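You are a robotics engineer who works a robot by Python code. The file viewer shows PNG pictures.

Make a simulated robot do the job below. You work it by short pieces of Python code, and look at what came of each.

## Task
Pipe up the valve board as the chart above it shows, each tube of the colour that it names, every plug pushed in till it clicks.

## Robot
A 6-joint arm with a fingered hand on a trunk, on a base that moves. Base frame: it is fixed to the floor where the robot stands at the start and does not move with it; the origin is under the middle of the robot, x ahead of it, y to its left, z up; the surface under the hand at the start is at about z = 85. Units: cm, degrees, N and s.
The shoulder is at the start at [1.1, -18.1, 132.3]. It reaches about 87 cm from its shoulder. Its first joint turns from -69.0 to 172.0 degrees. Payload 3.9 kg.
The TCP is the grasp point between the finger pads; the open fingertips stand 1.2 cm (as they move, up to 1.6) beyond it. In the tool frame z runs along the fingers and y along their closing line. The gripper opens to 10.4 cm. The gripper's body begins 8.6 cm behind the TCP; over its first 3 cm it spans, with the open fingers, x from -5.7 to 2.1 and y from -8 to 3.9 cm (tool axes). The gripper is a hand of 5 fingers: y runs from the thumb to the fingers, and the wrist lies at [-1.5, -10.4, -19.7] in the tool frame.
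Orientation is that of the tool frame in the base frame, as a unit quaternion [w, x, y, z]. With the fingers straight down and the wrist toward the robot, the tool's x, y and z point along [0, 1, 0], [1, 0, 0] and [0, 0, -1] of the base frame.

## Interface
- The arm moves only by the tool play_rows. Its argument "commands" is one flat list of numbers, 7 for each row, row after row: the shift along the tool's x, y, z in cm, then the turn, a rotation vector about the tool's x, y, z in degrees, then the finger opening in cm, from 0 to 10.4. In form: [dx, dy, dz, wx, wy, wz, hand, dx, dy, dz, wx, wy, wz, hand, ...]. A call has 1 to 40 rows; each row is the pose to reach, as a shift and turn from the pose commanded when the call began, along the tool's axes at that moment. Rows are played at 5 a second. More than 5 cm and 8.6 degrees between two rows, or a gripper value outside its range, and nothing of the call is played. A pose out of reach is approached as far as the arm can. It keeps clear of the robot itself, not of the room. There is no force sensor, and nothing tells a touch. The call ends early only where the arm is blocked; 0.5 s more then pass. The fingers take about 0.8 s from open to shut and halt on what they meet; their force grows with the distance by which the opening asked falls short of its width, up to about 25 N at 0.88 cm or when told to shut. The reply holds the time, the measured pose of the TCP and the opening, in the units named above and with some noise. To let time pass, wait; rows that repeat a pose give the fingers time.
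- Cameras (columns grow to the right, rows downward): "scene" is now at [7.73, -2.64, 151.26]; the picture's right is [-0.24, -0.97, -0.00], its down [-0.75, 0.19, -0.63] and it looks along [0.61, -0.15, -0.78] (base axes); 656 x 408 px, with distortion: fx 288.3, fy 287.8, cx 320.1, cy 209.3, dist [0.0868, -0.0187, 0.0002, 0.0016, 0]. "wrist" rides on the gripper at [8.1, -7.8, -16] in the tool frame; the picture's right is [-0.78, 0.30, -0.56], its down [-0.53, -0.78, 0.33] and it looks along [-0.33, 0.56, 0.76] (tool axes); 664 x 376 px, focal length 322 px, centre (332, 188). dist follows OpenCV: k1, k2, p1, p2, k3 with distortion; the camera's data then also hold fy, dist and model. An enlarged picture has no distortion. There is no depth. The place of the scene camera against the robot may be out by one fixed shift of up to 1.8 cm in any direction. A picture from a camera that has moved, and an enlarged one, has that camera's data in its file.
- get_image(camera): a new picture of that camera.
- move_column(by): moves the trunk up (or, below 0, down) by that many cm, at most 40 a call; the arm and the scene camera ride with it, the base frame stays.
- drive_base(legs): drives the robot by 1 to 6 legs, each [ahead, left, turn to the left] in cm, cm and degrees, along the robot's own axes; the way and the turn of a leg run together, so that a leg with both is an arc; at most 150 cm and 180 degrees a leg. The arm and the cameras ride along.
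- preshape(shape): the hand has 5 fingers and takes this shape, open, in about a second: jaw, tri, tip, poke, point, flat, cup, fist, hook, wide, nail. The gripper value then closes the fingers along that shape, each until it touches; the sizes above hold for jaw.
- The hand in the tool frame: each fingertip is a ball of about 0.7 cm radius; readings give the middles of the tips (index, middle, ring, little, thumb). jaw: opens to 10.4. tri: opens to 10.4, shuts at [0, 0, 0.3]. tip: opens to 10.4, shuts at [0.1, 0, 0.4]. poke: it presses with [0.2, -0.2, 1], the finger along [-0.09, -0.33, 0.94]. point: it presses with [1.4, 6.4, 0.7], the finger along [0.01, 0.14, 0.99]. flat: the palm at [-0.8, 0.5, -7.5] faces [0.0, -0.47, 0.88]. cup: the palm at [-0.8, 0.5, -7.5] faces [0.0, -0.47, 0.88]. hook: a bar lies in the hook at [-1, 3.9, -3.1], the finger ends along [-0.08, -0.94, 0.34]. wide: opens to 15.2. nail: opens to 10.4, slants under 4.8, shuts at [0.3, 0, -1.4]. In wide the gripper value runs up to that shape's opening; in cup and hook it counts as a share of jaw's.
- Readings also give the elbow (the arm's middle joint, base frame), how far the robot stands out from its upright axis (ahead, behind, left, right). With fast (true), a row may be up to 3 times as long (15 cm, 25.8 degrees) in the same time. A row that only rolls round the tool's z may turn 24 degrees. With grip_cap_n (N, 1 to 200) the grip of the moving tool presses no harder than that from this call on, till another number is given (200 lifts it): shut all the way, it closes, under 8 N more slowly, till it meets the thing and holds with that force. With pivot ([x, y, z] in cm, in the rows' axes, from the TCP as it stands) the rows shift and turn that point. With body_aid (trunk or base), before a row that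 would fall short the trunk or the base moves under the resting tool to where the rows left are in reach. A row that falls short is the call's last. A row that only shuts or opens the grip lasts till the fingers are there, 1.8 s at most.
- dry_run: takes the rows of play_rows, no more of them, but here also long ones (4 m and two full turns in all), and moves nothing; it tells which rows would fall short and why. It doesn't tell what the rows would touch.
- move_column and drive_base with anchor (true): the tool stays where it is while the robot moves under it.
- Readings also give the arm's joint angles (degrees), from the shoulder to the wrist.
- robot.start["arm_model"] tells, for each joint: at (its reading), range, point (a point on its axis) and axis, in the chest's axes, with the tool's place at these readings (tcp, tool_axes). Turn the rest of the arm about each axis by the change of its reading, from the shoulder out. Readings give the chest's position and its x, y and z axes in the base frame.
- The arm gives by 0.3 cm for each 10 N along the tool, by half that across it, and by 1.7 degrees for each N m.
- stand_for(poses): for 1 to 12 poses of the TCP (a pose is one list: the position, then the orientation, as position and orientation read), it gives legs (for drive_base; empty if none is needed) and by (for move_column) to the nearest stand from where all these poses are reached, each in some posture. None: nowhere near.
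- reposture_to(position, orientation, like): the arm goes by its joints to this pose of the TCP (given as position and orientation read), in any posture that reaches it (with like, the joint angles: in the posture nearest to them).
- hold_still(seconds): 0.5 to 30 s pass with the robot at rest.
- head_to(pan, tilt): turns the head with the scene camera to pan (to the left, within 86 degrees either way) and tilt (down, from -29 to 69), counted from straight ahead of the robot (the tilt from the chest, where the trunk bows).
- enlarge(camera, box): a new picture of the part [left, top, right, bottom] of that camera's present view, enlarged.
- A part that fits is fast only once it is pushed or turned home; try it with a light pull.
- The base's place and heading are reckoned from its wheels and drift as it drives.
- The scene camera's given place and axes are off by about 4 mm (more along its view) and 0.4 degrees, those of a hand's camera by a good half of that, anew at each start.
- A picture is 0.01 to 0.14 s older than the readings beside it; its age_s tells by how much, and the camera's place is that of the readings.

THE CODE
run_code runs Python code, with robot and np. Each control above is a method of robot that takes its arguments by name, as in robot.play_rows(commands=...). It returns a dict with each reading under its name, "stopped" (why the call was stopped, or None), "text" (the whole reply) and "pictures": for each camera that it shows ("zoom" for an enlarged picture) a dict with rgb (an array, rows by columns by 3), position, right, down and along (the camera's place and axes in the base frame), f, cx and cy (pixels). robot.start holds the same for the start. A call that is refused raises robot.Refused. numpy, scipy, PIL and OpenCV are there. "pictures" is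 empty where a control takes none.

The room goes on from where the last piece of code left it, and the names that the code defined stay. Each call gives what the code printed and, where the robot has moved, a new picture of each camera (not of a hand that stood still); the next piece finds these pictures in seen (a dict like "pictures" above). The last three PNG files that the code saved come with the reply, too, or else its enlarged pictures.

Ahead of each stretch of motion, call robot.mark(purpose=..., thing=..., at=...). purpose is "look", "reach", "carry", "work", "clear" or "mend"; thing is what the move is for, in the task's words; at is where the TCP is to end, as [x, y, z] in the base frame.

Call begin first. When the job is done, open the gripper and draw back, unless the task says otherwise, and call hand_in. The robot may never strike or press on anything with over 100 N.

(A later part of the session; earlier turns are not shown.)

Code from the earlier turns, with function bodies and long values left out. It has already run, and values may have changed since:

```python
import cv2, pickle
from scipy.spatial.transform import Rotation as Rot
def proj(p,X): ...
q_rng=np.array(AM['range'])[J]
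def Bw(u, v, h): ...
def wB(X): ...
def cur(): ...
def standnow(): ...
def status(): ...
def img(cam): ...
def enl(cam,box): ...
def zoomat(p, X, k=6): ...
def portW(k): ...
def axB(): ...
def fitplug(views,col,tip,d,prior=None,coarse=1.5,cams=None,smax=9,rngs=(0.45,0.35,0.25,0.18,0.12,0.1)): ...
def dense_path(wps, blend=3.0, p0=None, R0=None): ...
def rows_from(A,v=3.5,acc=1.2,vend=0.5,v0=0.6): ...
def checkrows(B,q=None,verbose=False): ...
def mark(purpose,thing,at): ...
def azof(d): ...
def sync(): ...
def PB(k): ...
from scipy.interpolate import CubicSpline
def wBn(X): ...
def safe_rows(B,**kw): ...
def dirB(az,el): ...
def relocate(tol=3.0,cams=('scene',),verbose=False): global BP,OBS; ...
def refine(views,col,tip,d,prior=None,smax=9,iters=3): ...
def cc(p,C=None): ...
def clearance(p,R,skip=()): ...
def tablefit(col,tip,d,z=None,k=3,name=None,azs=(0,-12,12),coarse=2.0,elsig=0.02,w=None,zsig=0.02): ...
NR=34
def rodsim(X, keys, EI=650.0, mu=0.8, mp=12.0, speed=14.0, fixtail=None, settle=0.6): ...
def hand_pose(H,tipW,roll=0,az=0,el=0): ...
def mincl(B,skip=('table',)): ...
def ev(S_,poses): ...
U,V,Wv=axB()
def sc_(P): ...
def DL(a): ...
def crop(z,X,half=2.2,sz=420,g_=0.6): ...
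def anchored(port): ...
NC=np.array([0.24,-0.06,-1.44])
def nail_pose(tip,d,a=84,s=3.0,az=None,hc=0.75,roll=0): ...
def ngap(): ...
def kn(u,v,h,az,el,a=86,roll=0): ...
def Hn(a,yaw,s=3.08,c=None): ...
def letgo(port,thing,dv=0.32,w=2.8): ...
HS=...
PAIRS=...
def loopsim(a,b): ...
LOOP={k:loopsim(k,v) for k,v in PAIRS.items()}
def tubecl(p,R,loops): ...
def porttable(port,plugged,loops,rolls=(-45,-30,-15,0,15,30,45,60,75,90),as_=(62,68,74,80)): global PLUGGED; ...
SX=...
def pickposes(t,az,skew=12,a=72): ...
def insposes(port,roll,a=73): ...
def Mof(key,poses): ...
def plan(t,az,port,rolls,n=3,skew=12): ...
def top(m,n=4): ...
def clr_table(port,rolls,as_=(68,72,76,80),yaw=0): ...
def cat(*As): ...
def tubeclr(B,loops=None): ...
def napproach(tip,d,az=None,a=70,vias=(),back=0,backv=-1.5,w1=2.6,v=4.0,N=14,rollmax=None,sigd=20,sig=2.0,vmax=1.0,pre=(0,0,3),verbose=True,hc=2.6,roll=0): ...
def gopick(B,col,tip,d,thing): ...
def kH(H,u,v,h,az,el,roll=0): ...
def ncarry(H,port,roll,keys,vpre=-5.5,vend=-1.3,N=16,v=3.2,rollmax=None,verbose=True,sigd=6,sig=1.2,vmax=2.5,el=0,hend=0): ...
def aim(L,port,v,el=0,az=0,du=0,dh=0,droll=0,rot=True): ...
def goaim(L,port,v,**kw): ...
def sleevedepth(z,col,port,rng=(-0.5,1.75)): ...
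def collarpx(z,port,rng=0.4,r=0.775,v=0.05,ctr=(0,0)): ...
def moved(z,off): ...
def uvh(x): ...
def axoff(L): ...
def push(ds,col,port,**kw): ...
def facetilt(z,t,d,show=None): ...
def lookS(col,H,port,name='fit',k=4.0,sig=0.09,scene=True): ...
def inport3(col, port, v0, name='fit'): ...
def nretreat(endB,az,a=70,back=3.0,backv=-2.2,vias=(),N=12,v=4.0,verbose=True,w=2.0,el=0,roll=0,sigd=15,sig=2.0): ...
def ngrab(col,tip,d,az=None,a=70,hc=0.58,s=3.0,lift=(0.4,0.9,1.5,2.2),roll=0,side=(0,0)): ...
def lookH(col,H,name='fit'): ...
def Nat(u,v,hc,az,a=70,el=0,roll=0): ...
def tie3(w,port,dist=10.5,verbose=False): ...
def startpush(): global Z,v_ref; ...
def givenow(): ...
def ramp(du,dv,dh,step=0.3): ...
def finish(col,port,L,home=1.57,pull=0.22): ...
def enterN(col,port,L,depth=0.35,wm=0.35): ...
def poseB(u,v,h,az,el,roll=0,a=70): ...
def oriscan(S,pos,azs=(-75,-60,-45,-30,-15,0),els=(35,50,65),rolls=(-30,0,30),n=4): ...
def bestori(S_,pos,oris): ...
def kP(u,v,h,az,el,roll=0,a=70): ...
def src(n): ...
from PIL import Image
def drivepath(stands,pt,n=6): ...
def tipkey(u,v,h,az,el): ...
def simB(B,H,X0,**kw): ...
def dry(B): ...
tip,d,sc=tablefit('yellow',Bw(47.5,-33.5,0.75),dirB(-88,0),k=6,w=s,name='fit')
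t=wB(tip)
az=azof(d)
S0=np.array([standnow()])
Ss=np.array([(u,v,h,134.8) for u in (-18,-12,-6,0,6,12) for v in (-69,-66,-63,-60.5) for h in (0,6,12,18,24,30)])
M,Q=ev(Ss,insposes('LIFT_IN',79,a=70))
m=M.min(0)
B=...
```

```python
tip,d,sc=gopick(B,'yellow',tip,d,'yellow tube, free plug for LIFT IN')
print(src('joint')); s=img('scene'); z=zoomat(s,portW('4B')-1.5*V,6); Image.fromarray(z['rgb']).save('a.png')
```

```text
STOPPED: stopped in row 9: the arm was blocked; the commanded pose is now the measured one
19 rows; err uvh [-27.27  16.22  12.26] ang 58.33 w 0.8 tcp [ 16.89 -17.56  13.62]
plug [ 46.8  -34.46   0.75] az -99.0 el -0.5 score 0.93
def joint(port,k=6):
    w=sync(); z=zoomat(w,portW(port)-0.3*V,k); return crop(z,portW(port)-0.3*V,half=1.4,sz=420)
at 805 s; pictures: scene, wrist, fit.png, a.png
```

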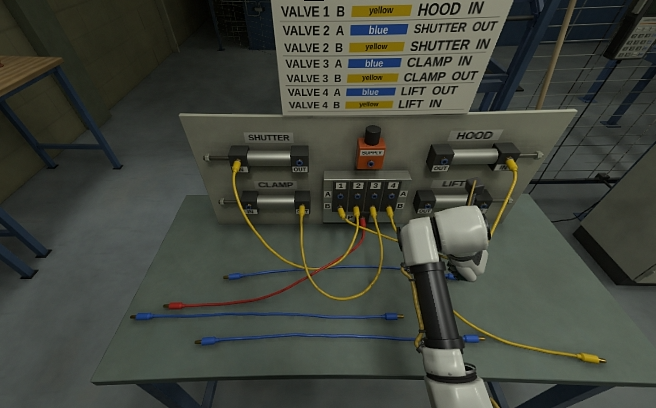

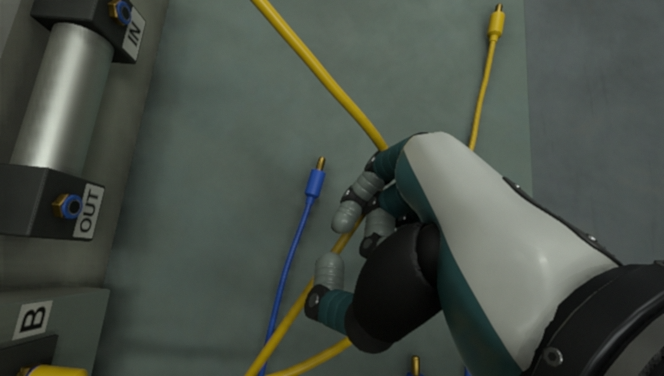

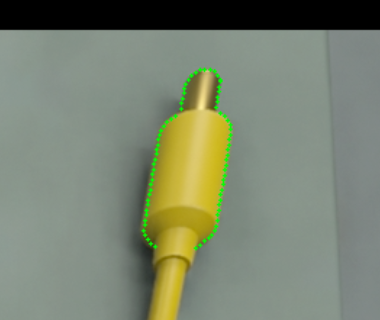

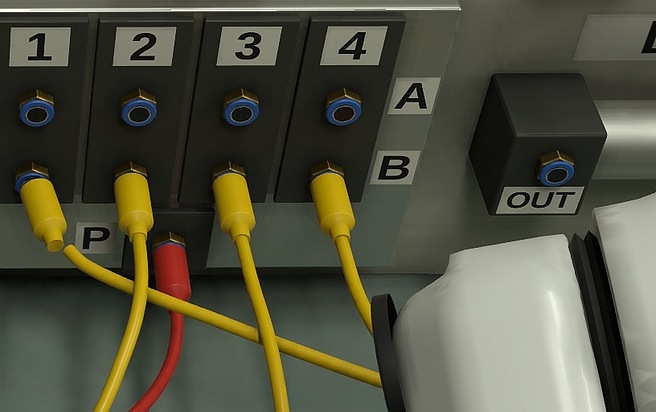

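```python
status(); w=sync(); print(ngap())
z=robot.enlarge(camera='wrist',box=[230,90,480,376])['pictures']['zoom']; Image.fromarray((255*(z['rgb']/255.)**0.6).astype(np.uint8)).save('a.png')
z=robot.enlarge(camera='scene',box=[320,140,560,330])['pictures']['zoom']; Image.fromarray((255*(z['rgb']/255.)**0.7).astype(np.uint8)).save('b.png')
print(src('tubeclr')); print(PAIRS); print({k:np.array(v)[::4].round(0).tolist() for k,v in LOOP.items()} if isinstance(LOOP,dict) else LOOP)
```

```text
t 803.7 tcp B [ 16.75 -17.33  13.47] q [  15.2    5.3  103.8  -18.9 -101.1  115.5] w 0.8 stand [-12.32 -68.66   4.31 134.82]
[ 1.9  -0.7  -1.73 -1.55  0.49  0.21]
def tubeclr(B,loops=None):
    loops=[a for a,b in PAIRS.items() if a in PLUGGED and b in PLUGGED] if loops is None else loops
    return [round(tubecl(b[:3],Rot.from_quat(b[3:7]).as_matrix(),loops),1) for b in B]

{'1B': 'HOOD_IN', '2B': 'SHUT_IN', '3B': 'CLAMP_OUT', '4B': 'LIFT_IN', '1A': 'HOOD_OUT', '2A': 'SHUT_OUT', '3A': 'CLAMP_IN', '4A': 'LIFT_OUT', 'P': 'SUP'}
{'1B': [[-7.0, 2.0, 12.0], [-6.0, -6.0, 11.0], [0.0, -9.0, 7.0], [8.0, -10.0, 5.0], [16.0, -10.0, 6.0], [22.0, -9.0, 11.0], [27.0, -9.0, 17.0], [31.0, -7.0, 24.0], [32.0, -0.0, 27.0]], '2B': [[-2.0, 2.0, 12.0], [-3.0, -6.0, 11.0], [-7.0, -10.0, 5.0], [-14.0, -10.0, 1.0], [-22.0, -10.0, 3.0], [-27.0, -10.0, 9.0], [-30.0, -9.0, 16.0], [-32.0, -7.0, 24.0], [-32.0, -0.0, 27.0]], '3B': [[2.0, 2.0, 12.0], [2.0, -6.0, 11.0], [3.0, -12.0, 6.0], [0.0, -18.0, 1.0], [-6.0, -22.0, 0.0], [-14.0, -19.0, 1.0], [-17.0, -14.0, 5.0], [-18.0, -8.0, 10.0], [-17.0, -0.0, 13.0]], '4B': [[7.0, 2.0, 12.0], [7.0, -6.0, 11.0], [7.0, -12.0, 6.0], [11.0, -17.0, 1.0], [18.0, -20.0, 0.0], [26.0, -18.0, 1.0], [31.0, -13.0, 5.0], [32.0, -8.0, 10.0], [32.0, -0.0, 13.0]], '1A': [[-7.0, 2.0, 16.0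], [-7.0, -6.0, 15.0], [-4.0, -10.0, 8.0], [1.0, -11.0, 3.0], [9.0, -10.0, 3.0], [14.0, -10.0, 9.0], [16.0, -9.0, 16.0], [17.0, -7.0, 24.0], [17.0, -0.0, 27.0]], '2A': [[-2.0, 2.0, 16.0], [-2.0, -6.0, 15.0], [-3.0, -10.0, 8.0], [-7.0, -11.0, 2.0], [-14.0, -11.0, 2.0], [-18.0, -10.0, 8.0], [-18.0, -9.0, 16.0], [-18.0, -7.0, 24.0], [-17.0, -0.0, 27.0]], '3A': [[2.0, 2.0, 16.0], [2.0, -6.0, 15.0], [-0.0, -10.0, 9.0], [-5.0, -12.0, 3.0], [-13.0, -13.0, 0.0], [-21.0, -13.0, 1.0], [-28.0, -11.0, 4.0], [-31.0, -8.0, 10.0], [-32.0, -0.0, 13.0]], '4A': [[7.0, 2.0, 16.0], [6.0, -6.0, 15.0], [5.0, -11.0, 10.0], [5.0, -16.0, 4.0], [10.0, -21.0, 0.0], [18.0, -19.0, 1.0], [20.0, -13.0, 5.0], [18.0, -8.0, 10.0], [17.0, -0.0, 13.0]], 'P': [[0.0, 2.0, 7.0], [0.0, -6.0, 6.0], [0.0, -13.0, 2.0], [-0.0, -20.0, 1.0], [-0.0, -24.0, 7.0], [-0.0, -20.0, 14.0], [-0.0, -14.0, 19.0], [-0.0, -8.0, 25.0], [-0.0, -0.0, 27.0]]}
at 805 s; pictures: a.png, b.png
```

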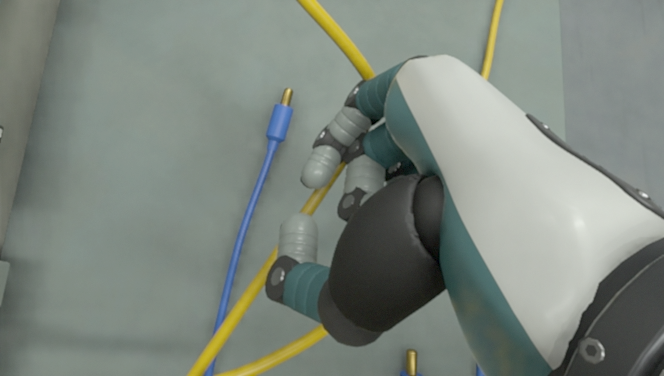

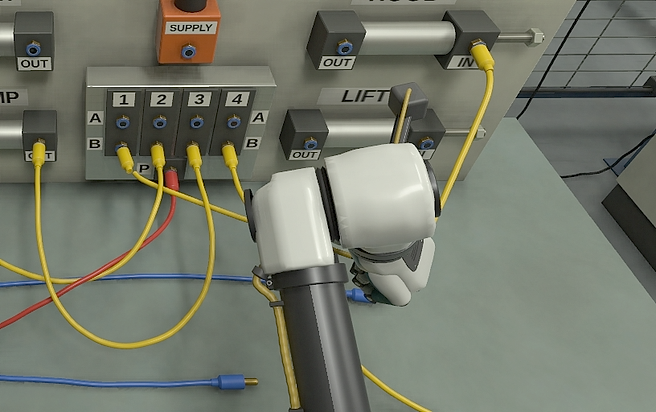

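```python
p,R=cur(); print([wB(b[:3]).round(1).tolist() for b in B[:10]])
Bold=B.copy(); i0=int(np.argmin(np.linalg.norm(B[:,:3]-p,axis=1))); print(i0)
tgt=Bold[i0-2]; Rt=Rot.from_quat(tgt[3:7]).as_matrix(); pt=Bw(13.5,-10.5,14.0)
Bm=rows_from(dense_path([(pt,Rt,2.6)],blend=0),v=2.0,v0=0.8,vend=0.4); Bm[:,7]=2.6
print(checkrows(Bm),mincl(Bm))
mark('mend','yellow tube caught on the fingers',pt); safe_rows(Bm); print(ngap())
z=robot.enlarge(camera='scene',box=[320,140,560,330])['pictures']['zoom']; Image.fromarray((255*(z['rgb']/255.)**0.7).astype(np.uint8)).save('b.png')
w=sync(); Image.fromarray((255*(w['rgb']/255.)**0.6).astype(np.uint8)).resize((1328,752),Image.LANCZOS).save('a.png')
```

```text
[[6.4, -2.2, 11.3], [7.2, -3.7, 12.6], [8.9, -6.5, 13.0], [10.8, -9.8, 13.2], [12.8, -13.1, 13.5], [15.1, -16.2, 13.5], [17.8, -18.8, 13.3], [20.9, -21.1, 12.9], [24.2, -22.9, 12.3], [27.5, -24.5, 11.4]]
5
{'margin': 13.3, 'maxstep': 4.1, 'arm_clear': 23.5, 'q': array([  30.,    7.,   87.,   -6., -101.,  106.])} (7.9, 'HOOD', 'cam')
5 rows; err uvh [ 1.46 -0.83 -0.25] ang 1.27 w 2.68 tcp [ 14.96 -11.33  13.75]
[ 4.2  -0.01 -1.4  -1.48  0.21  0.13]
at 807 s; pictures: scene, wrist, b.png, a.png
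```

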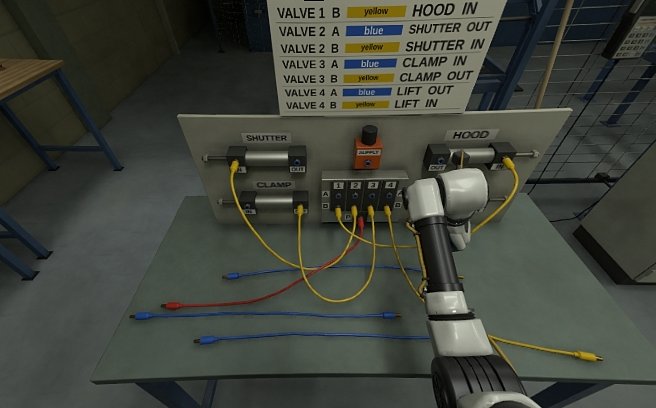

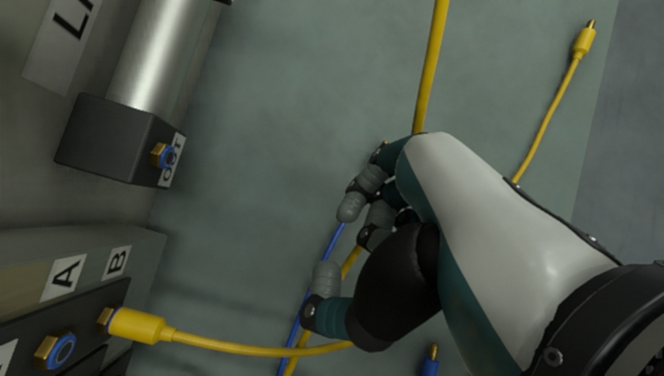

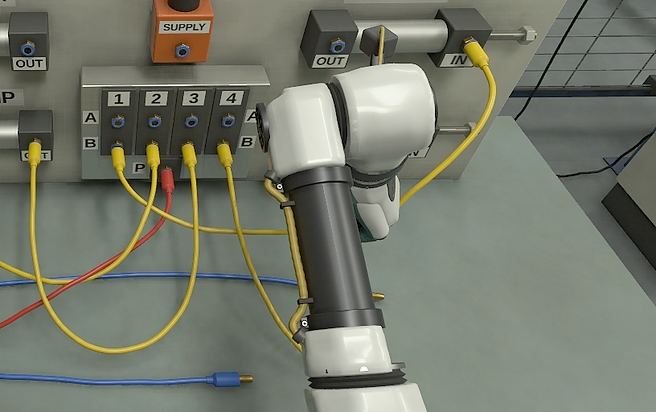

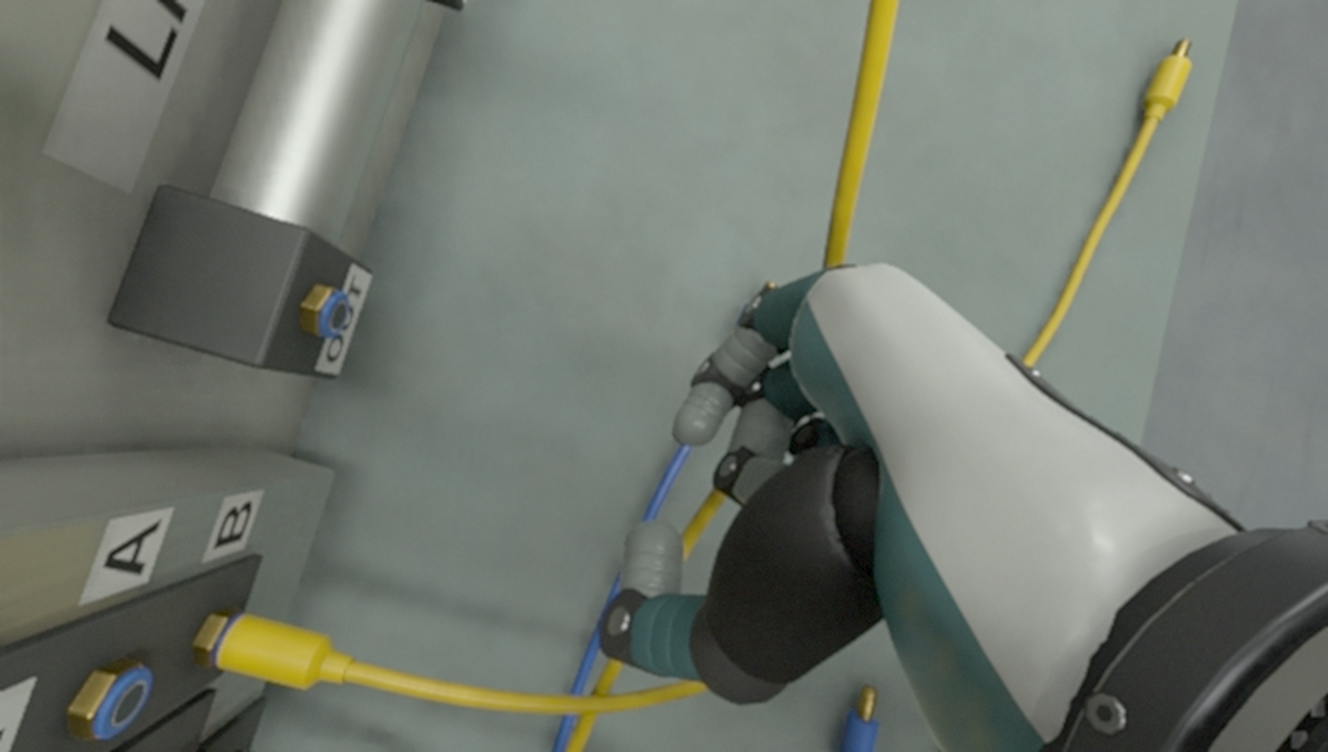

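```python
sync(); relocate(); U,V,Wv=axB(); print(standnow())
s=img('scene'); ims=[]
for pt_ in ('1B','2B','3B','4B','HOOD_IN','P'):
    z=zoomat(s,portW(pt_)-1.0*V,6); ims.append(crop(z,portW(pt_)-1.0*V,half=2.6,sz=400))
Image.fromarray((255*(np.vstack([np.hstack(ims[:3]),np.hstack(ims[3:])])/255.)**0.75).astype(np.uint8)).save('a.png')
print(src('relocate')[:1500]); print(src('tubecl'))
```

```text
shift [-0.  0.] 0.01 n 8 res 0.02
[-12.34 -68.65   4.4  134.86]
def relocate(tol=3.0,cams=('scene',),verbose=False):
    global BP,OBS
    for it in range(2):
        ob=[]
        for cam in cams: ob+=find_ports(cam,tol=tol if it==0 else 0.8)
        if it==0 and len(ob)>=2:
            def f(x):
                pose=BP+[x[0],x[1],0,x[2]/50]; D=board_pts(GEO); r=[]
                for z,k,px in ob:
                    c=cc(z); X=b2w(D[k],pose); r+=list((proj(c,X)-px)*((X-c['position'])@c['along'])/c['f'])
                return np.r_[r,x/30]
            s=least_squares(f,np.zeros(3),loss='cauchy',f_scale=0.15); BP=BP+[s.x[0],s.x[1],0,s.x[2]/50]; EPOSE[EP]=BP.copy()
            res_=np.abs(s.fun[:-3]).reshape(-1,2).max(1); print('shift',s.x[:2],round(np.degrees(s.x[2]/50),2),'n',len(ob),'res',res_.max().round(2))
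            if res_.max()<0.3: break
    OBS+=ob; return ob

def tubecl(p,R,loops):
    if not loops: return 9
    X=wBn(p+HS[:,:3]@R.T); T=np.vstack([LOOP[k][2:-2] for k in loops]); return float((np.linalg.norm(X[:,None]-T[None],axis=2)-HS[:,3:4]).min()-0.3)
at 807 s; pictures: a.png
```

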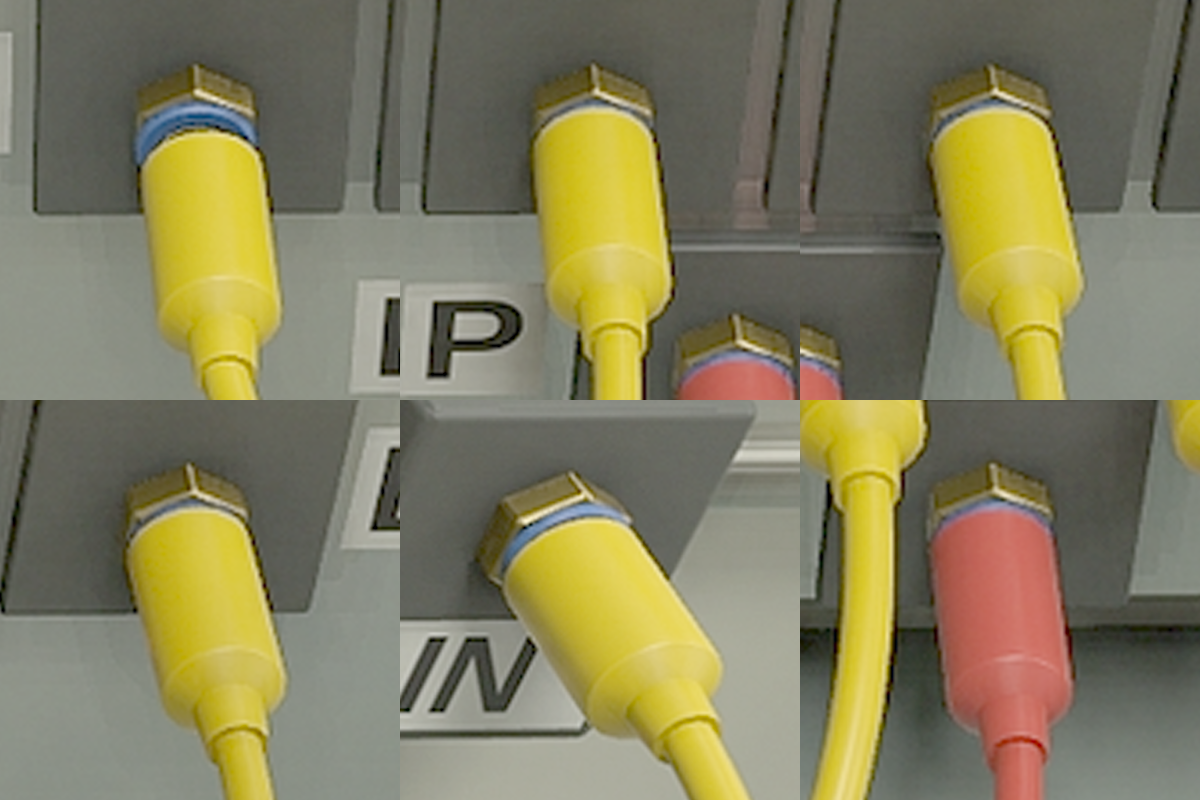

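```python
w=sync(); s=img('scene'); zs=enl('scene',[320.,140.,560.,330.]); cw,cs=cc(w),cc(zs)
def ymask(im):
    im=im.astype(float); return (im[...,0]>1.6*im[...,2]+15)&(im[...,1]>1.4*im[...,2]+10)&(im[...,0]>0.95*im[...,1])
ms=ymask(zs['rgb']); mw=ymask(w['rgb'])
def tri_px(px,py):
    dr=cw['along']+(px-cw['cx'])/cw['f']*cw['right']+(py-cw['cy'])/cw['f']*cw['down']; dr/=np.linalg.norm(dr); out=[]; run=[]
    for t_ in np.arange(8,40,0.1):
        X=cw['position']+t_*dr; q=proj(cs,X); i,j=int(round(q[1])),int(round(q[0]))
        if 0<=i<ms.shape[0] and 0<=j<ms.shape[1] and ms[i,j] and wB(X)[2]>0: run.append(wB(X))
        elif run: out.append(np.mean(run,0).round(1).tolist()); run=[]
    return out
for y in (5,40,80,120):
    xs=np.where(mw[y,380:470])[0]+380; print(y,xs.mean(),tri_px(xs.mean(),y))
for y in (255,270,335,370):
    xs=np.where(mw[y,280:365])[0]+280
    if len(xs): print(y,xs.mean(),tri_px(xs.mean(),y))
p,R=cur(); X=wBn(p+HS[:,:3]@R.T); i=np.argsort(X[:,2]-HS[:,3])[:6]; print(np.c_[X[i],HS[i,3]].round(1))
clr_table('1B',(-45,-30,-20,-10,0,10,20,30,45,60),as_=(60,66,72))
```

```text
5 441.5 [[26.7, -12.3, 20.8]]
40 435.0 [[25.8, -12.7, 19.8]]
80 426.5 [[24.6, -13.1, 18.4]]
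120 418.5 [[23.1, -13.7, 16.8]]
255 353.0 [[14.3, -14.2, 6.3]]
270 344.0 [[13.3, -13.3, 9.3]]
335 305.5 [[10.3, -11.2, 15.6], [8.1, -11.9, 9.4], [7.7, -12.0, 8.2]]
370 289.0 [[9.1, -10.7, 17.1], [6.5, -11.2, 11.7], [5.4, -11.4, 9.1], [2.6, -12.0, 3.3]]
[[ 18.8 -12.   13.9   0.9]
 [ 17.1 -11.7  14.1   0.7]
 [ 18.8 -13.9  14.9   0.9]
 [ 18.6 -15.7  15.    0.9]
 [ 20.8 -13.   15.4   1. ]
 [ 17.9 -17.3  15.6   0.9]]
1B 60 [(-45, 1.2, 'portCLAMP_OUT', 9), (-30, 0.7, 'SHUT', 'cam'), (-20, 0.2, 'port2B', 5), (-10, -0.4, 'port2B', 5), (0, -0.7, 'port2B', 5), (10, -0.7, 'port2B', 5), (20, -0.8, 'port2B', 6), (30, -1.0, 'port2B', 6), (45, -0.4, 'port2B', 6), (60, -0.7, 'port2B', 7)]
1B 66 [(-45, 0.3, 'portCLAMP_OUT', 9), (-30, 0.0, 'SHUT', 'cam'), (-20, 0.0, 'SHUT', 'cam'), (-10, -0.4, 'port2B', 5), (0, -0.7, 'port2B', 5), (10, -0.7, 'port2B', 5), (20, -0.7, 'port2B', 6), (30, -0.9, 'port2B', 6), (45, -0.5, 'port2B', 6), (60, -0.5, 'port2B', 7)]
1B 72 [(-45, -0.3, 'portCLAMP_OUT', 9), (-30, 0.0, 'SHUT', 'cam'), (-20, 0.0, 'SHUT', 'cam'), (-10, -0.4, 'port2B', 5), (0, -0.7, 'port2B', 5), (10, -0.7, 'port2B', 5), (20, -0.7, 'port2B', 13), (30, -0.9, 'port2B', 6), (45, -0.6, 'port2B', 6), (60, -0.3, 'port2B', 7)]
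at 807 s; pictures: 2441_zoom.png
```

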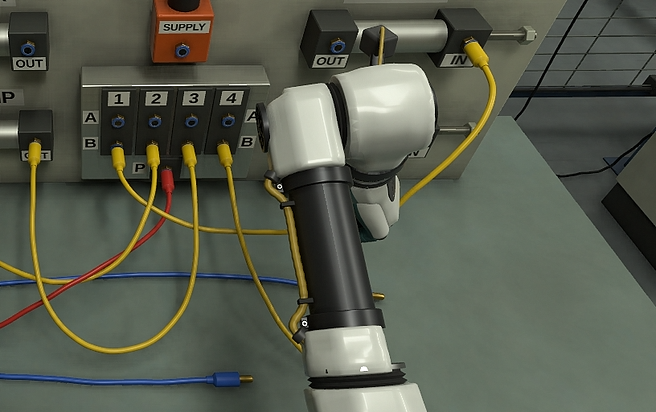

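```python
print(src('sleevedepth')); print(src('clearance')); print(np.c_[np.arange(len(HS)),HS].round(1)); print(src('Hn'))
s=img('scene')
for pt_ in ('1B','2B','3B','4B','HOOD_IN','SHUT_IN','CLAMP_OUT','P'):
    z=zoomat(s,portW(pt_)-1.0*V,6); col='red' if pt_=='P' else 'yellow'; X=portW(pt_)
    pr=lambda t,d:[((t-0.8*d-X)@U)/0.08,(t-0.8*d-X)[2]/0.01,(d@U)/0.03,d[2]/0.03]
    t_,d_,_=fitplug([z],col,X+1.5*V,V,prior=pr,coarse=0.3,smax=4.6,rngs=(.3,.22,.15,.1)); t_,d_,info=refine([z],col,t_,d_,pr,iters=2,smax=4.6)
    print(pt_,sleevedepth(z,col,pt_),(wB(t_)-PB(pt_)).round(2),int((np.abs(info['rr'])<0.04).sum()))
```

```text
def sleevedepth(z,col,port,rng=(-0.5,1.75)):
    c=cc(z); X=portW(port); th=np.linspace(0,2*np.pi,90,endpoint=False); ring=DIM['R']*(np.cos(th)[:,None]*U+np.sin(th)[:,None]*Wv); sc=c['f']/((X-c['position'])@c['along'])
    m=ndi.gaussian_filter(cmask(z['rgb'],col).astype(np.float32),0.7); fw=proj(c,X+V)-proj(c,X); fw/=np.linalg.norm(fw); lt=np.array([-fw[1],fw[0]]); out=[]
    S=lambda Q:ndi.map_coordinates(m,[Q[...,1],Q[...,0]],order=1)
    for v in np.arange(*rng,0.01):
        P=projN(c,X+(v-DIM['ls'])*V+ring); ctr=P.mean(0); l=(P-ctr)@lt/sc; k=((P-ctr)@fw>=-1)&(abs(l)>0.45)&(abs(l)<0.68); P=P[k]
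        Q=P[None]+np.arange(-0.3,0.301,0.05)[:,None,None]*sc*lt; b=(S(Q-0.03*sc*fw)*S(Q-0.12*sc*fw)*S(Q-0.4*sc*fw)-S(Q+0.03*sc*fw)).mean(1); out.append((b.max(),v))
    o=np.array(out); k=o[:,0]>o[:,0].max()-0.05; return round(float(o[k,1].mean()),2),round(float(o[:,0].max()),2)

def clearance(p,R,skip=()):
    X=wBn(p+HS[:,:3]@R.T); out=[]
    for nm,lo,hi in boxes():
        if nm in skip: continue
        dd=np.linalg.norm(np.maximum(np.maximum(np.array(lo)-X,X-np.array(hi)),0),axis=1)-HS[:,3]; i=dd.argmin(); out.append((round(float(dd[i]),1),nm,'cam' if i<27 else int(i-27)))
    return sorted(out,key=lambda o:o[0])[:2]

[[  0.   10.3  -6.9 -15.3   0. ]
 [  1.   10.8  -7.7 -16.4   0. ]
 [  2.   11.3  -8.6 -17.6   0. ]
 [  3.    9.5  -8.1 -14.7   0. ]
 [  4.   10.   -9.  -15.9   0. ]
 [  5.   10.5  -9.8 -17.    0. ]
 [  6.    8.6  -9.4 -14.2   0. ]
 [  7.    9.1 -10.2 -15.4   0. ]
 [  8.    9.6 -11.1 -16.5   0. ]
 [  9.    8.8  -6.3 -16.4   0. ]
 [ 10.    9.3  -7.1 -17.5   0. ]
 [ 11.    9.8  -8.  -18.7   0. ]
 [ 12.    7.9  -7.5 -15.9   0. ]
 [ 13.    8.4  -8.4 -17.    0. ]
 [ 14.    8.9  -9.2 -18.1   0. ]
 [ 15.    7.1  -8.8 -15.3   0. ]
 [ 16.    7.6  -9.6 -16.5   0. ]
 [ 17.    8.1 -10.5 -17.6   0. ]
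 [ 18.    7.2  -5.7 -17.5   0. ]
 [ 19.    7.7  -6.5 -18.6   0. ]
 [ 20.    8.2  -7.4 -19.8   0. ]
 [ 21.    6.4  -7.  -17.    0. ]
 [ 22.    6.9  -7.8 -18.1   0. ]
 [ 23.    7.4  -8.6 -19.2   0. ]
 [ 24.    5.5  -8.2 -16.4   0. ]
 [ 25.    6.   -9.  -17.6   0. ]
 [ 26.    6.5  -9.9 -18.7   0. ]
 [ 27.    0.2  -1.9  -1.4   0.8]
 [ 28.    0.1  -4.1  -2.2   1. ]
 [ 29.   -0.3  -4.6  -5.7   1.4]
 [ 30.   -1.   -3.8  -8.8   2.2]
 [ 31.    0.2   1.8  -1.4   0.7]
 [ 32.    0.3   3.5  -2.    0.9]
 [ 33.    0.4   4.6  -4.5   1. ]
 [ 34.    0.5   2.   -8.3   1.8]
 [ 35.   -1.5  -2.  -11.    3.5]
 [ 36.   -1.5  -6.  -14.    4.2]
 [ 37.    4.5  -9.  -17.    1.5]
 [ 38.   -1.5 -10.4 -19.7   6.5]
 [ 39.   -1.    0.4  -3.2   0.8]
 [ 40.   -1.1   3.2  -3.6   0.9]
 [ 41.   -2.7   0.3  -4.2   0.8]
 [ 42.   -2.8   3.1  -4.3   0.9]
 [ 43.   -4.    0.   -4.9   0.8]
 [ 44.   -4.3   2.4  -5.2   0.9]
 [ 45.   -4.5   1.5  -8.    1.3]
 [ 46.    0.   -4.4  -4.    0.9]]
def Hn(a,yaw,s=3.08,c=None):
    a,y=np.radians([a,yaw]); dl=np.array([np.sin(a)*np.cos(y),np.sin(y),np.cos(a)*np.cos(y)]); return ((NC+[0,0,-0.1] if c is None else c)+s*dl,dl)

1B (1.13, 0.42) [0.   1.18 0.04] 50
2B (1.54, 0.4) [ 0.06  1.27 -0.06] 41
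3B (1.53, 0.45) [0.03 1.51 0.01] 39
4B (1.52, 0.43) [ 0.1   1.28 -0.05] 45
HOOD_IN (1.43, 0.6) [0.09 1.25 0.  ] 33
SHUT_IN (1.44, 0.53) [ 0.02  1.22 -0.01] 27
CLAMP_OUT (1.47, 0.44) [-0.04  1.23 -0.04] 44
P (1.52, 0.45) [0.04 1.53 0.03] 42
at 807 s; pictures: 2448_zoom.png, 2449_zoom.png, 2450_zoom.png
```

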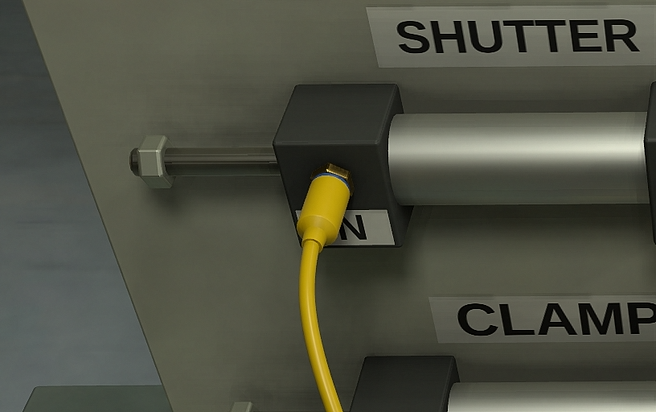

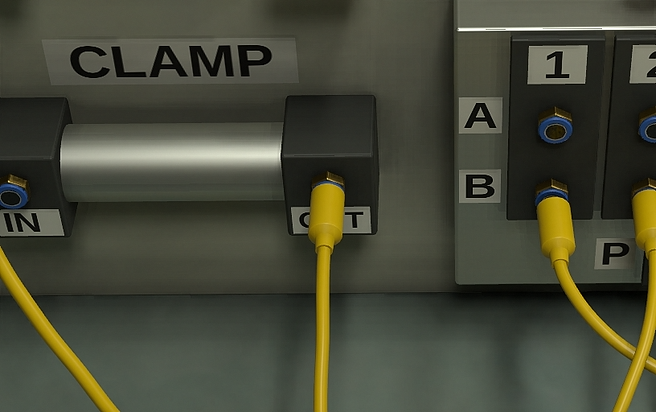

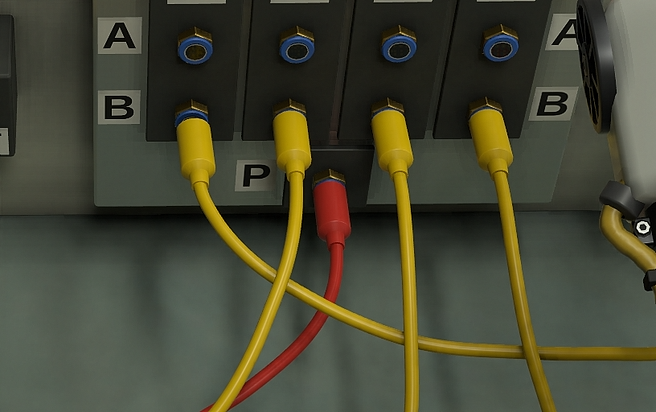

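```python
for s_ in (3.0,3.5):
  for a_ in (58,62,66):
    o=[]
    for r_ in (-40,-35,-30,-25,-20,-15,-10):
        H_=Hn(a_,0,s=s_,c=NC); o.append((r_,)+clearance(*hand_pose(H_,portW('1B')+1.65*V,roll=r_),skip=('port1B',))[0])
    print(s_,a_,[(x[0],x[1],x[2][-5:],x[3]) for x in o])
for r_ in (-20,-30):
    M=Mof(('1B',r_,62),insposes('1B',r_,a=62)); print(r_,[(SX[i].round(0).astype(int).tolist(),int(M[i])) for i in np.argsort(-M)[:6]], [(SX[i].round(0).astype(int).tolist(),int(M[i])) for i in np.argsort(-np.where(M>10,SX[:,0],-999))[:4]])
```

```text
3.0 58 [(-40, 1.4, 'ort2A', 5), (-35, 1.1, 'ort2B', 5), (-30, 0.8, 'ort2B', 5), (-25, 0.5, 'ort2B', 5), (-20, 0.2, 'ort2B', 5), (-15, -0.1, 'ort2B', 5), (-10, -0.4, 'ort2B', 5)]
3.0 62 [(-40, 1.3, 'P_OUT', 9), (-35, 1.1, 'SHUT', 'cam'), (-30, 0.1, 'SHUT', 'cam'), (-25, 0.0, 'SHUT', 'cam'), (-20, 0.0, 'SHUT', 'cam'), (-15, -0.1, 'ort2B', 5), (-10, -0.4, 'ort2B', 5)]
3.0 66 [(-40, 0.9, 'P_OUT', 9), (-35, 0.9, 'SHUT', 'cam'), (-30, 0.0, 'SHUT', 'cam'), (-25, 0.0, 'SHUT', 'cam'), (-20, 0.0, 'SHUT', 'cam'), (-15, -0.1, 'ort2B', 5), (-10, -0.4, 'ort2B', 5)]
3.5 58 [(-40, 1.4, 'ort2B', 5), (-35, 1.1, 'ort2B', 5), (-30, 0.8, 'ort2B', 5), (-25, 0.5, 'ort2B', 5), (-20, 0.2, 'ort2B', 5), (-15, -0.1, 'ort2B', 5), (-10, -0.4, 'ort2B', 5)]
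3.5 62 [(-40, 1.4, 'ort2B', 5), (-35, 1.1, 'ort2B', 5), (-30, 0.6, 'SHUT', 'cam'), (-25, 0.4, 'SHUT', 'cam'), (-20, 0.2, 'ort2B', 5), (-15, -0.1, 'ort2B', 5), (-10, -0.4, 'ort2B', 5)]
3.5 66 [(-40, 1.3, 'P_OUT', 9), (-35, 1.2, 'ort2B', 5), (-30, 0.0, 'SHUT', 'cam'), (-25, 0.0, 'SHUT', 'cam'), (-20, 0.0, 'SHUT', 'cam'), (-15, -0.1, 'ort2B', 5), (-10, -0.4, 'ort2B', 5)]
-20 [([-54, -72, 24, 127], 37), ([-60, -72, 24, 119], 36), ([-54, -72, 36, 135], 35), ([-48, -72, 36, 135], 34), ([-48, -72, 24, 127], 32), ([-54, -72, 12, 111], 32)] [([-6, -72, 24, 111], 10), ([-6, -72, 36, 127], 13), ([-6, -72, 48, 135], 13), ([-6, -66, 36, 135], 11)]
-30 [([-60, -72, 24, 119], 37), ([-48, -72, 24, 127], 35), ([-48, -72, 36, 135], 34), ([-54, -72, 12, 111], 34), ([-54, -72, 24, 127], 32), ([-72, -66, 12, 111], 32)] [([-6, -66, 36, 135], 13), ([-12, -72, 24, 111], 14), ([-12, -72, 24, 119], 15), ([-12, -72, 36, 119], 10)]
at 807 s; pictures: none, as the robot has not moved
```

```python
obs=np.array([[26.7,-12.3,20.8],[24.6,-13.1,18.4],[23.1,-13.7,16.8],[13.3,-13.3,9.3],[8.1,-11.9,9.4],[5.4,-11.4,9.1]])
def relax(a,b,EI,X=None,mp=12.,L=None):
    X=LOOP[a].copy() if X is None else X
    return rodsim(X,[(*(PB(a)+[0,1.65,0]),0,0)],EI=EI,mp=mp,fixtail=anchored(b),settle=1.5)[-1]
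print(LOOP['1B'].shape, np.linalg.norm(np.diff(LOOP['1B'],axis=0),axis=1).sum())
for EI in (650,1500,3000,5000):
    X=relax('1B','HOOD_IN',EI); Xd=CubicSpline(np.arange(NR),X)(np.linspace(0,NR-1,400)); D=np.linalg.norm(obs[:,None]-Xd[None],axis=2); print(EI,D.min(1).round(1),X[::4].round(0).tolist())
```

```text
(34, 3) 66.49376762394789
650 [4.5 5.1 5.6 5.  5.  4.2] [[-7.0, 2.0, 12.0], [-6.0, -6.0, 11.0], [0.0, -9.0, 7.0], [8.0, -10.0, 5.0], [16.0, -10.0, 6.0], [22.0, -9.0, 11.0], [27.0, -9.0, 17.0], [31.0, -7.0, 24.0], [32.0, -0.0, 27.0]]
1500 [2.  2.1 2.2 0.7 2.2 2. ] [[-7.0, 2.0, 12.0], [-6.0, -6.0, 11.0], [-0.0, -11.0, 9.0], [7.0, -13.0, 8.0], [15.0, -13.0, 9.0], [22.0, -13.0, 13.0], [27.0, -11.0, 19.0], [31.0, -8.0, 25.0], [32.0, -0.0, 27.0]]
3000 [0.4 0.9 1.1 3.7 3.7 3.5] [[-7.0, 2.0, 12.0], [-6.0, -6.0, 12.0], [-1.0, -12.0, 11.0], [6.0, -15.0, 10.0], [14.0, -16.0, 12.0], [21.0, -15.0, 16.0], [27.0, -13.0, 21.0], [31.0, -8.0, 26.0], [32.0, -0.0, 27.0]]
5000 [1.8 2.8 3.2 6.3 5.6 5.2] [[-7.0, 2.0, 12.0], [-6.0, -6.0, 12.0], [-1.0, -12.0, 12.0], [6.0, -16.0, 13.0], [13.0, -17.0, 15.0], [21.0, -16.0, 18.0], [27.0, -13.0, 22.0], [31.0, -8.0, 26.0], [32.0, -0.0, 27.0]]
at 807 s; pictures: none, as the robot has not moved
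```

```python
d_=list(rodsim.__defaults__); d_[0]=2200.; rodsim.__defaults__=tuple(d_)
LOOP0={k:v.copy() for k,v in LOOP.items()}
for a_,b_ in PAIRS.items(): LOOP[a_]=relax(a_,b_,2200.,X=LOOP0[a_].copy()); print(a_,LOOP[a_][4:-3:3].round(0).astype(int).tolist())
s=img('scene'); z=enl('scene',[200.,120.,560.,344.]); im=z['rgb'].copy()
for k in ('1B','2B','3B'):
    P=np.array([proj(cc(z),Bw(*x)) for x in LOOP[k]]).astype(np.int32); cv2.polylines(im,[P],False,(255,0,255),1)
Image.fromarray(im).resize((im.shape[1]*2,im.shape[0]*2)).save('a.png')
```

```text
1B [[-6, -6, 12], [-2, -11, 10], [3, -13, 9], [9, -15, 9], [15, -15, 11], [20, -15, 14], [24, -13, 17], [28, -11, 22], [31, -8, 26]]
2B [[-3, -6, 11], [-5, -11, 9], [-9, -15, 7], [-15, -17, 7], [-21, -18, 8], [-25, -17, 12], [-29, -15, 16], [-31, -12, 21], [-32, -8, 26]]
3B [[2, -6, 11], [2, -12, 9], [1, -16, 5], [-2, -20, 2], [-7, -22, 0], [-12, -21, 1], [-16, -18, 4], [-18, -13, 8], [-18, -8, 11]]
4B [[7, -6, 11], [8, -11, 8], [10, -16, 5], [13, -19, 2], [19, -21, 0], [25, -20, 1], [29, -17, 4], [31, -13, 8], [32, -8, 11]]
1A [[-7, -6, 16], [-5, -11, 13], [-2, -15, 9], [3, -18, 8], [8, -19, 8], [13, -18, 12], [16, -15, 17], [17, -12, 21], [17, -8, 26]]
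2A [[-2, -6, 16], [-3, -11, 12], [-5, -15, 9], [-9, -18, 6], [-14, -20, 8], [-18, -19, 12], [-19, -16, 17], [-19, -12, 22], [-18, -8, 26]]
3A [[2, -6, 16], [0, -11, 12], [-3, -14, 8], [-8, -16, 5], [-13, -17, 3], [-19, -16, 3], [-24, -15, 5], [-29, -12, 8], [-31, -8, 11]]
4A [[7, -6, 16], [5, -11, 13], [4, -16, 9], [5, -19, 4], [9, -22, 1], [15, -21, 1], [18, -17, 3], [19, -13, 7], [18, -8, 11]]
P [[0, -6, 7], [0, -12, 4], [0, -17, 3], [0, -23, 5], [0, -25, 10], [0, -23, 16], [0, -19, 20], [0, -14, 23], [0, -8, 26]]
at 807 s; pictures: a.png
```

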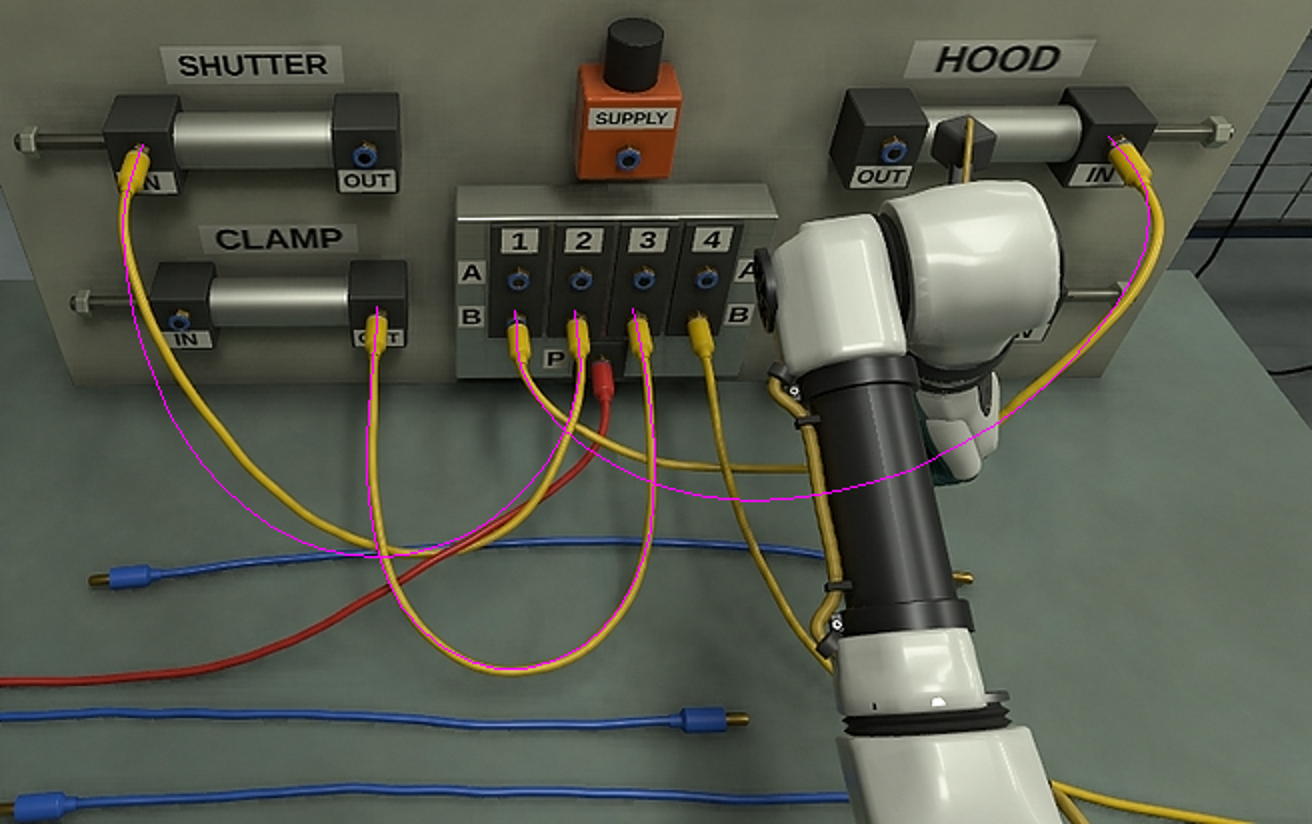

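```python
def tubecl(p,R,loops):
    if not loops: return 9
    X=wBn(p+HS[:,:3]@R.T); T=np.vstack([np.vstack([Y,(Y[1:]+Y[:-1])/2]) for k in loops for Y in (LOOP[k][2:-2],0.5*(LOOP[k]+LOOP0[k])[2:-2])]); return float((np.linalg.norm(X[:,None]-T[None],axis=2)-HS[:,3:4]).min()-0.3)
s=img('scene'); tip,d,sc=tablefit('yellow',Bw(46.8,-34.5,0.75),dirB(-99,0),k=6,w=s,name='fit'); az=azof(d)
p,R=cur(); print(azof(R@DL(70)))
B=napproach(tip,d,az=az+24,a=70,vias=[kP(13,-12,20,-8,8,20),kP(16,-22,21,-15,18,12),kP(30,-29,14,-35,12,5)],w1=2.6,hc=2.8,pre=(-0.5,0.3,2),N=16); print(dry(B)); print(tubeclr(B))
```

```text
plug [ 46.82 -34.64   0.74] az -99.5 el -0.4 score 0.99
-6.475603817972252
[ 15. -11.  14.] az -6 el 0 roll 28 [  29.    8.   87.   -6. -102.  107.] det -1.31
[ 13. -13.  18.] az -10 el 11 roll 30 [  23.    6.  103.   -8. -102.  111.] det -1.04
[ 15. -18.  19.] az -15 el 15 roll 29 [  14.    7.  115.  -12. -103.  116.] det -0.78
[ 19. -22.  18.] az -21 el 16 roll 25 [   6.   10.  121.  -15. -103.  122.] det -0.63
[ 24. -25.  16.] az -27 el 16 roll 19 [   0.   16.  120.  -17. -103.  129.] det -0.61
[ 29. -28.  13.] az -33 el 15 roll 13 [  -3.   22.  115.  -18. -103.  137.] det -0.68
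[ 34. -29.   9.] az -41 el 14 roll 9 [  -3.   26.  104.  -16. -102.  145.] det -0.84
[ 40. -30.   5.] az -53 el 9 roll 7 [   3.   29.   88.  -10. -102.  152.] det -1.06
[ 44. -34.   3.] az -76 el 0 roll 0 [  15.   32.   66.   -1. -113.  160.] det -1.05
18 {'margin': 3.2, 'maxstep': 10.6, 'arm_clear': 19.4, 'q': array([  16.,   31.,   62.,   -1., -109.,  160.])} (9.4, 'port4B', 1) tubes 5.9
ok
[0.9, 2.5, 4.4, 5.9, 8.0, 9.7, 10.5, 11.1, 12.3, 14.1, 14.2, 11.7, 9.9, 8.9, 8.5, 8.3, 8.5, 8.7]
at 807 s; pictures: scene, wrist, fit.png
```

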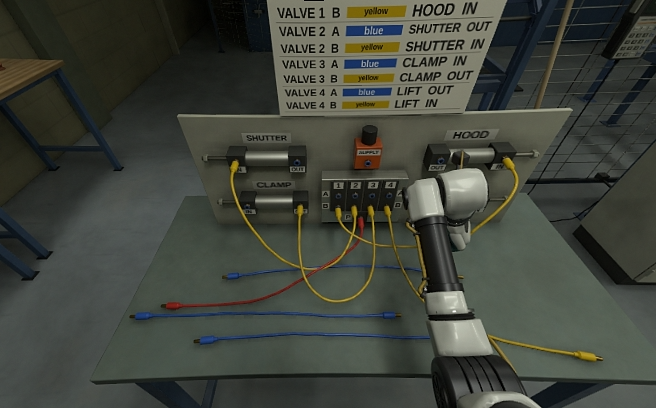

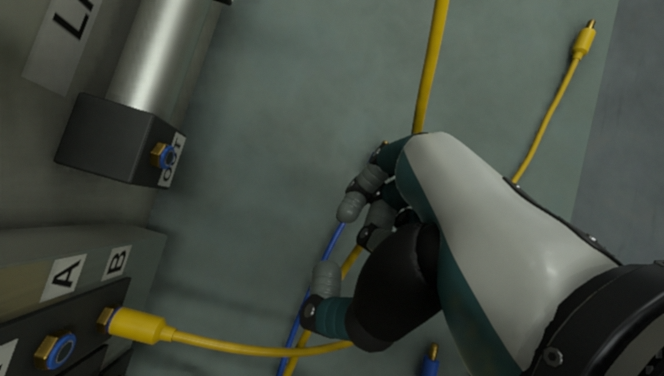

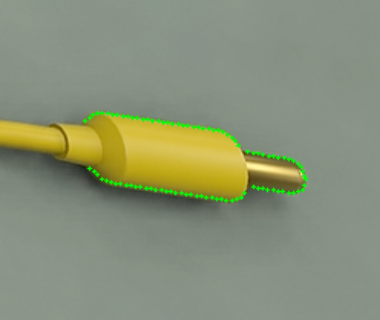

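```python
print(q_rng.round(0).tolist())
for sk,a_ in ((21,67),(21,64),(24,66)):
    ps=[(wB(nail_pose(tip,d,a=a_,az=az+sk,hc=hc)[0]),az+sk,0,0,a_) for hc in (0.6,2.8)]; M,Q=ev(np.array([standnow()]),ps); print(sk,a_,M.ravel().round(0),Q[:,0].round(0).tolist())
Ss=np.array([(u,v,h,134.8) for u in (-30,-24,-18,-12) for v in (-69,-66,-63,-60.5) for h in (-18,-12,-6,0,6,12)])
M,Q=ev(Ss,pickposes(wB(tip),az,16,a=68)); m=M.min(0); print([(Ss[i][:3].tolist(),int(m[i])) for i in np.argsort(-m)[:8]])
```

```text
[[-66.0, 170.0], [-23.0, 147.0], [2.0, 144.0], [-164.0, 164.0], [-115.0, 115.0], [-172.0, 172.0]]
21 67 [8. 7.] [[18.0, 29.0, 53.0, -5.0, -103.0, 164.0], [17.0, 30.0, 59.0, -3.0, -108.0, 163.0]]
21 64 [6. 7.] [[18.0, 28.0, 54.0, -8.0, -103.0, 166.0], [16.0, 29.0, 60.0, -6.0, -107.0, 165.0]]
24 66 [9. 8.] [[16.0, 29.0, 56.0, -6.0, -102.0, 163.0], [15.0, 30.0, 62.0, -5.0, -107.0, 162.0]]
[([-24.0, -60.5, 0.0], 14), ([-18.0, -60.5, -18.0], 14), ([-18.0, -63.0, -12.0], 13), ([-24.0, -63.0, 6.0], 12), ([-18.0, -60.5, -12.0], 10), ([-18.0, -69.0, 6.0], 10), ([-18.0, -66.0, 0.0], 9), ([-18.0, -63.0, -6.0], 9)]
at 807 s; pictures: none, as the robot has not moved
```

```python
B=napproach(tip,d,az=az+21,a=67,vias=[kP(12.5,-11.5,20,-8,8,20,67),kP(16,-22,21,-15,18,12,67),kP(30,-29,14,-35,12,5,67)],w1=2.6,hc=2.7,pre=(-0.8,0.4,0.8),N=16,verbose=False); print(dry(B)); print(tubeclr(B))
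assert dry(B)=='ok' and min(tubeclr(B))>0.5
tip,d,sc=gopick(B,'yellow',tip,d,'yellow tube, free plug for LIFT IN')
```

```text
18 {'margin': 5.4, 'maxstep': 9.9, 'arm_clear': 18.9, 'q': array([  17.,   30.,   60.,   -3., -108.,  164.])} (9.3, 'port4B', 1) tubes 5.7
ok
[0.9, 2.7, 4.7, 5.7, 7.6, 9.3, 10.1, 10.7, 11.7, 13.3, 14.1, 11.3, 9.2, 8.0, 7.6, 7.5, 7.7, 8.2]
18 rows; err uvh [ 0.1  -0.03 -0.12] ang 0.08 w 2.68 tcp [ 44.31 -34.17   1.16]
plug [ 46.79 -34.68   0.76] az -98.7 el 0.1 score 0.81
at 811 s; pictures: scene, wrist, fit.png
```

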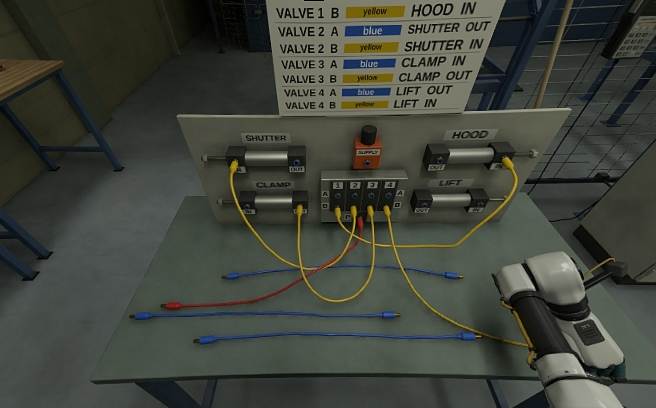

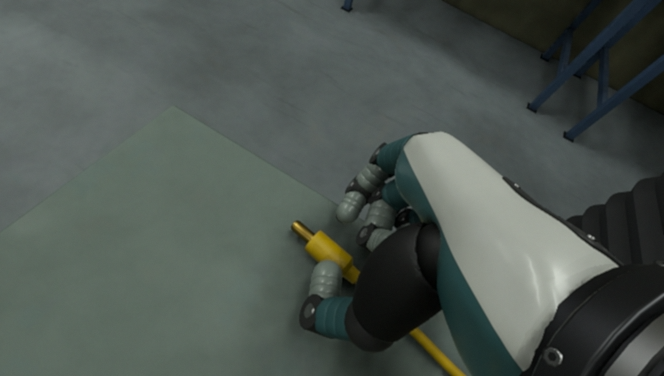

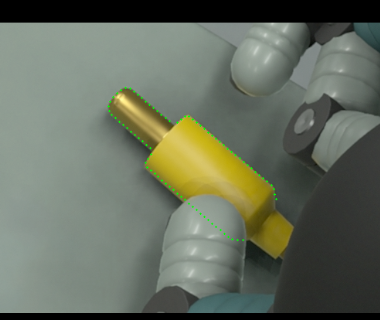

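```python
az=azof(d); Z=ngrab('yellow',tip,d,az=az+20,a=67,lift=(0.4,0.9,1.5,2.0))
z=enl('scene',[380.,150.,540.,270.]); Image.fromarray(z['rgb']).save('b.png')
```

```text
813.1 [ 2.72 -0.16 -1.44 -1.48  0.23  0.31] 1.23 hc 0.59
813.8 [ 2.72 -0.16 -1.44 -1.48  0.23  0.31] 1.17 hc 0.58
815.1 [ 2.62 -0.13 -1.29 -1.49  0.38  0.25] 1.13 hc 2.59
at 815 s; pictures: scene, wrist, a.png, b.png
```

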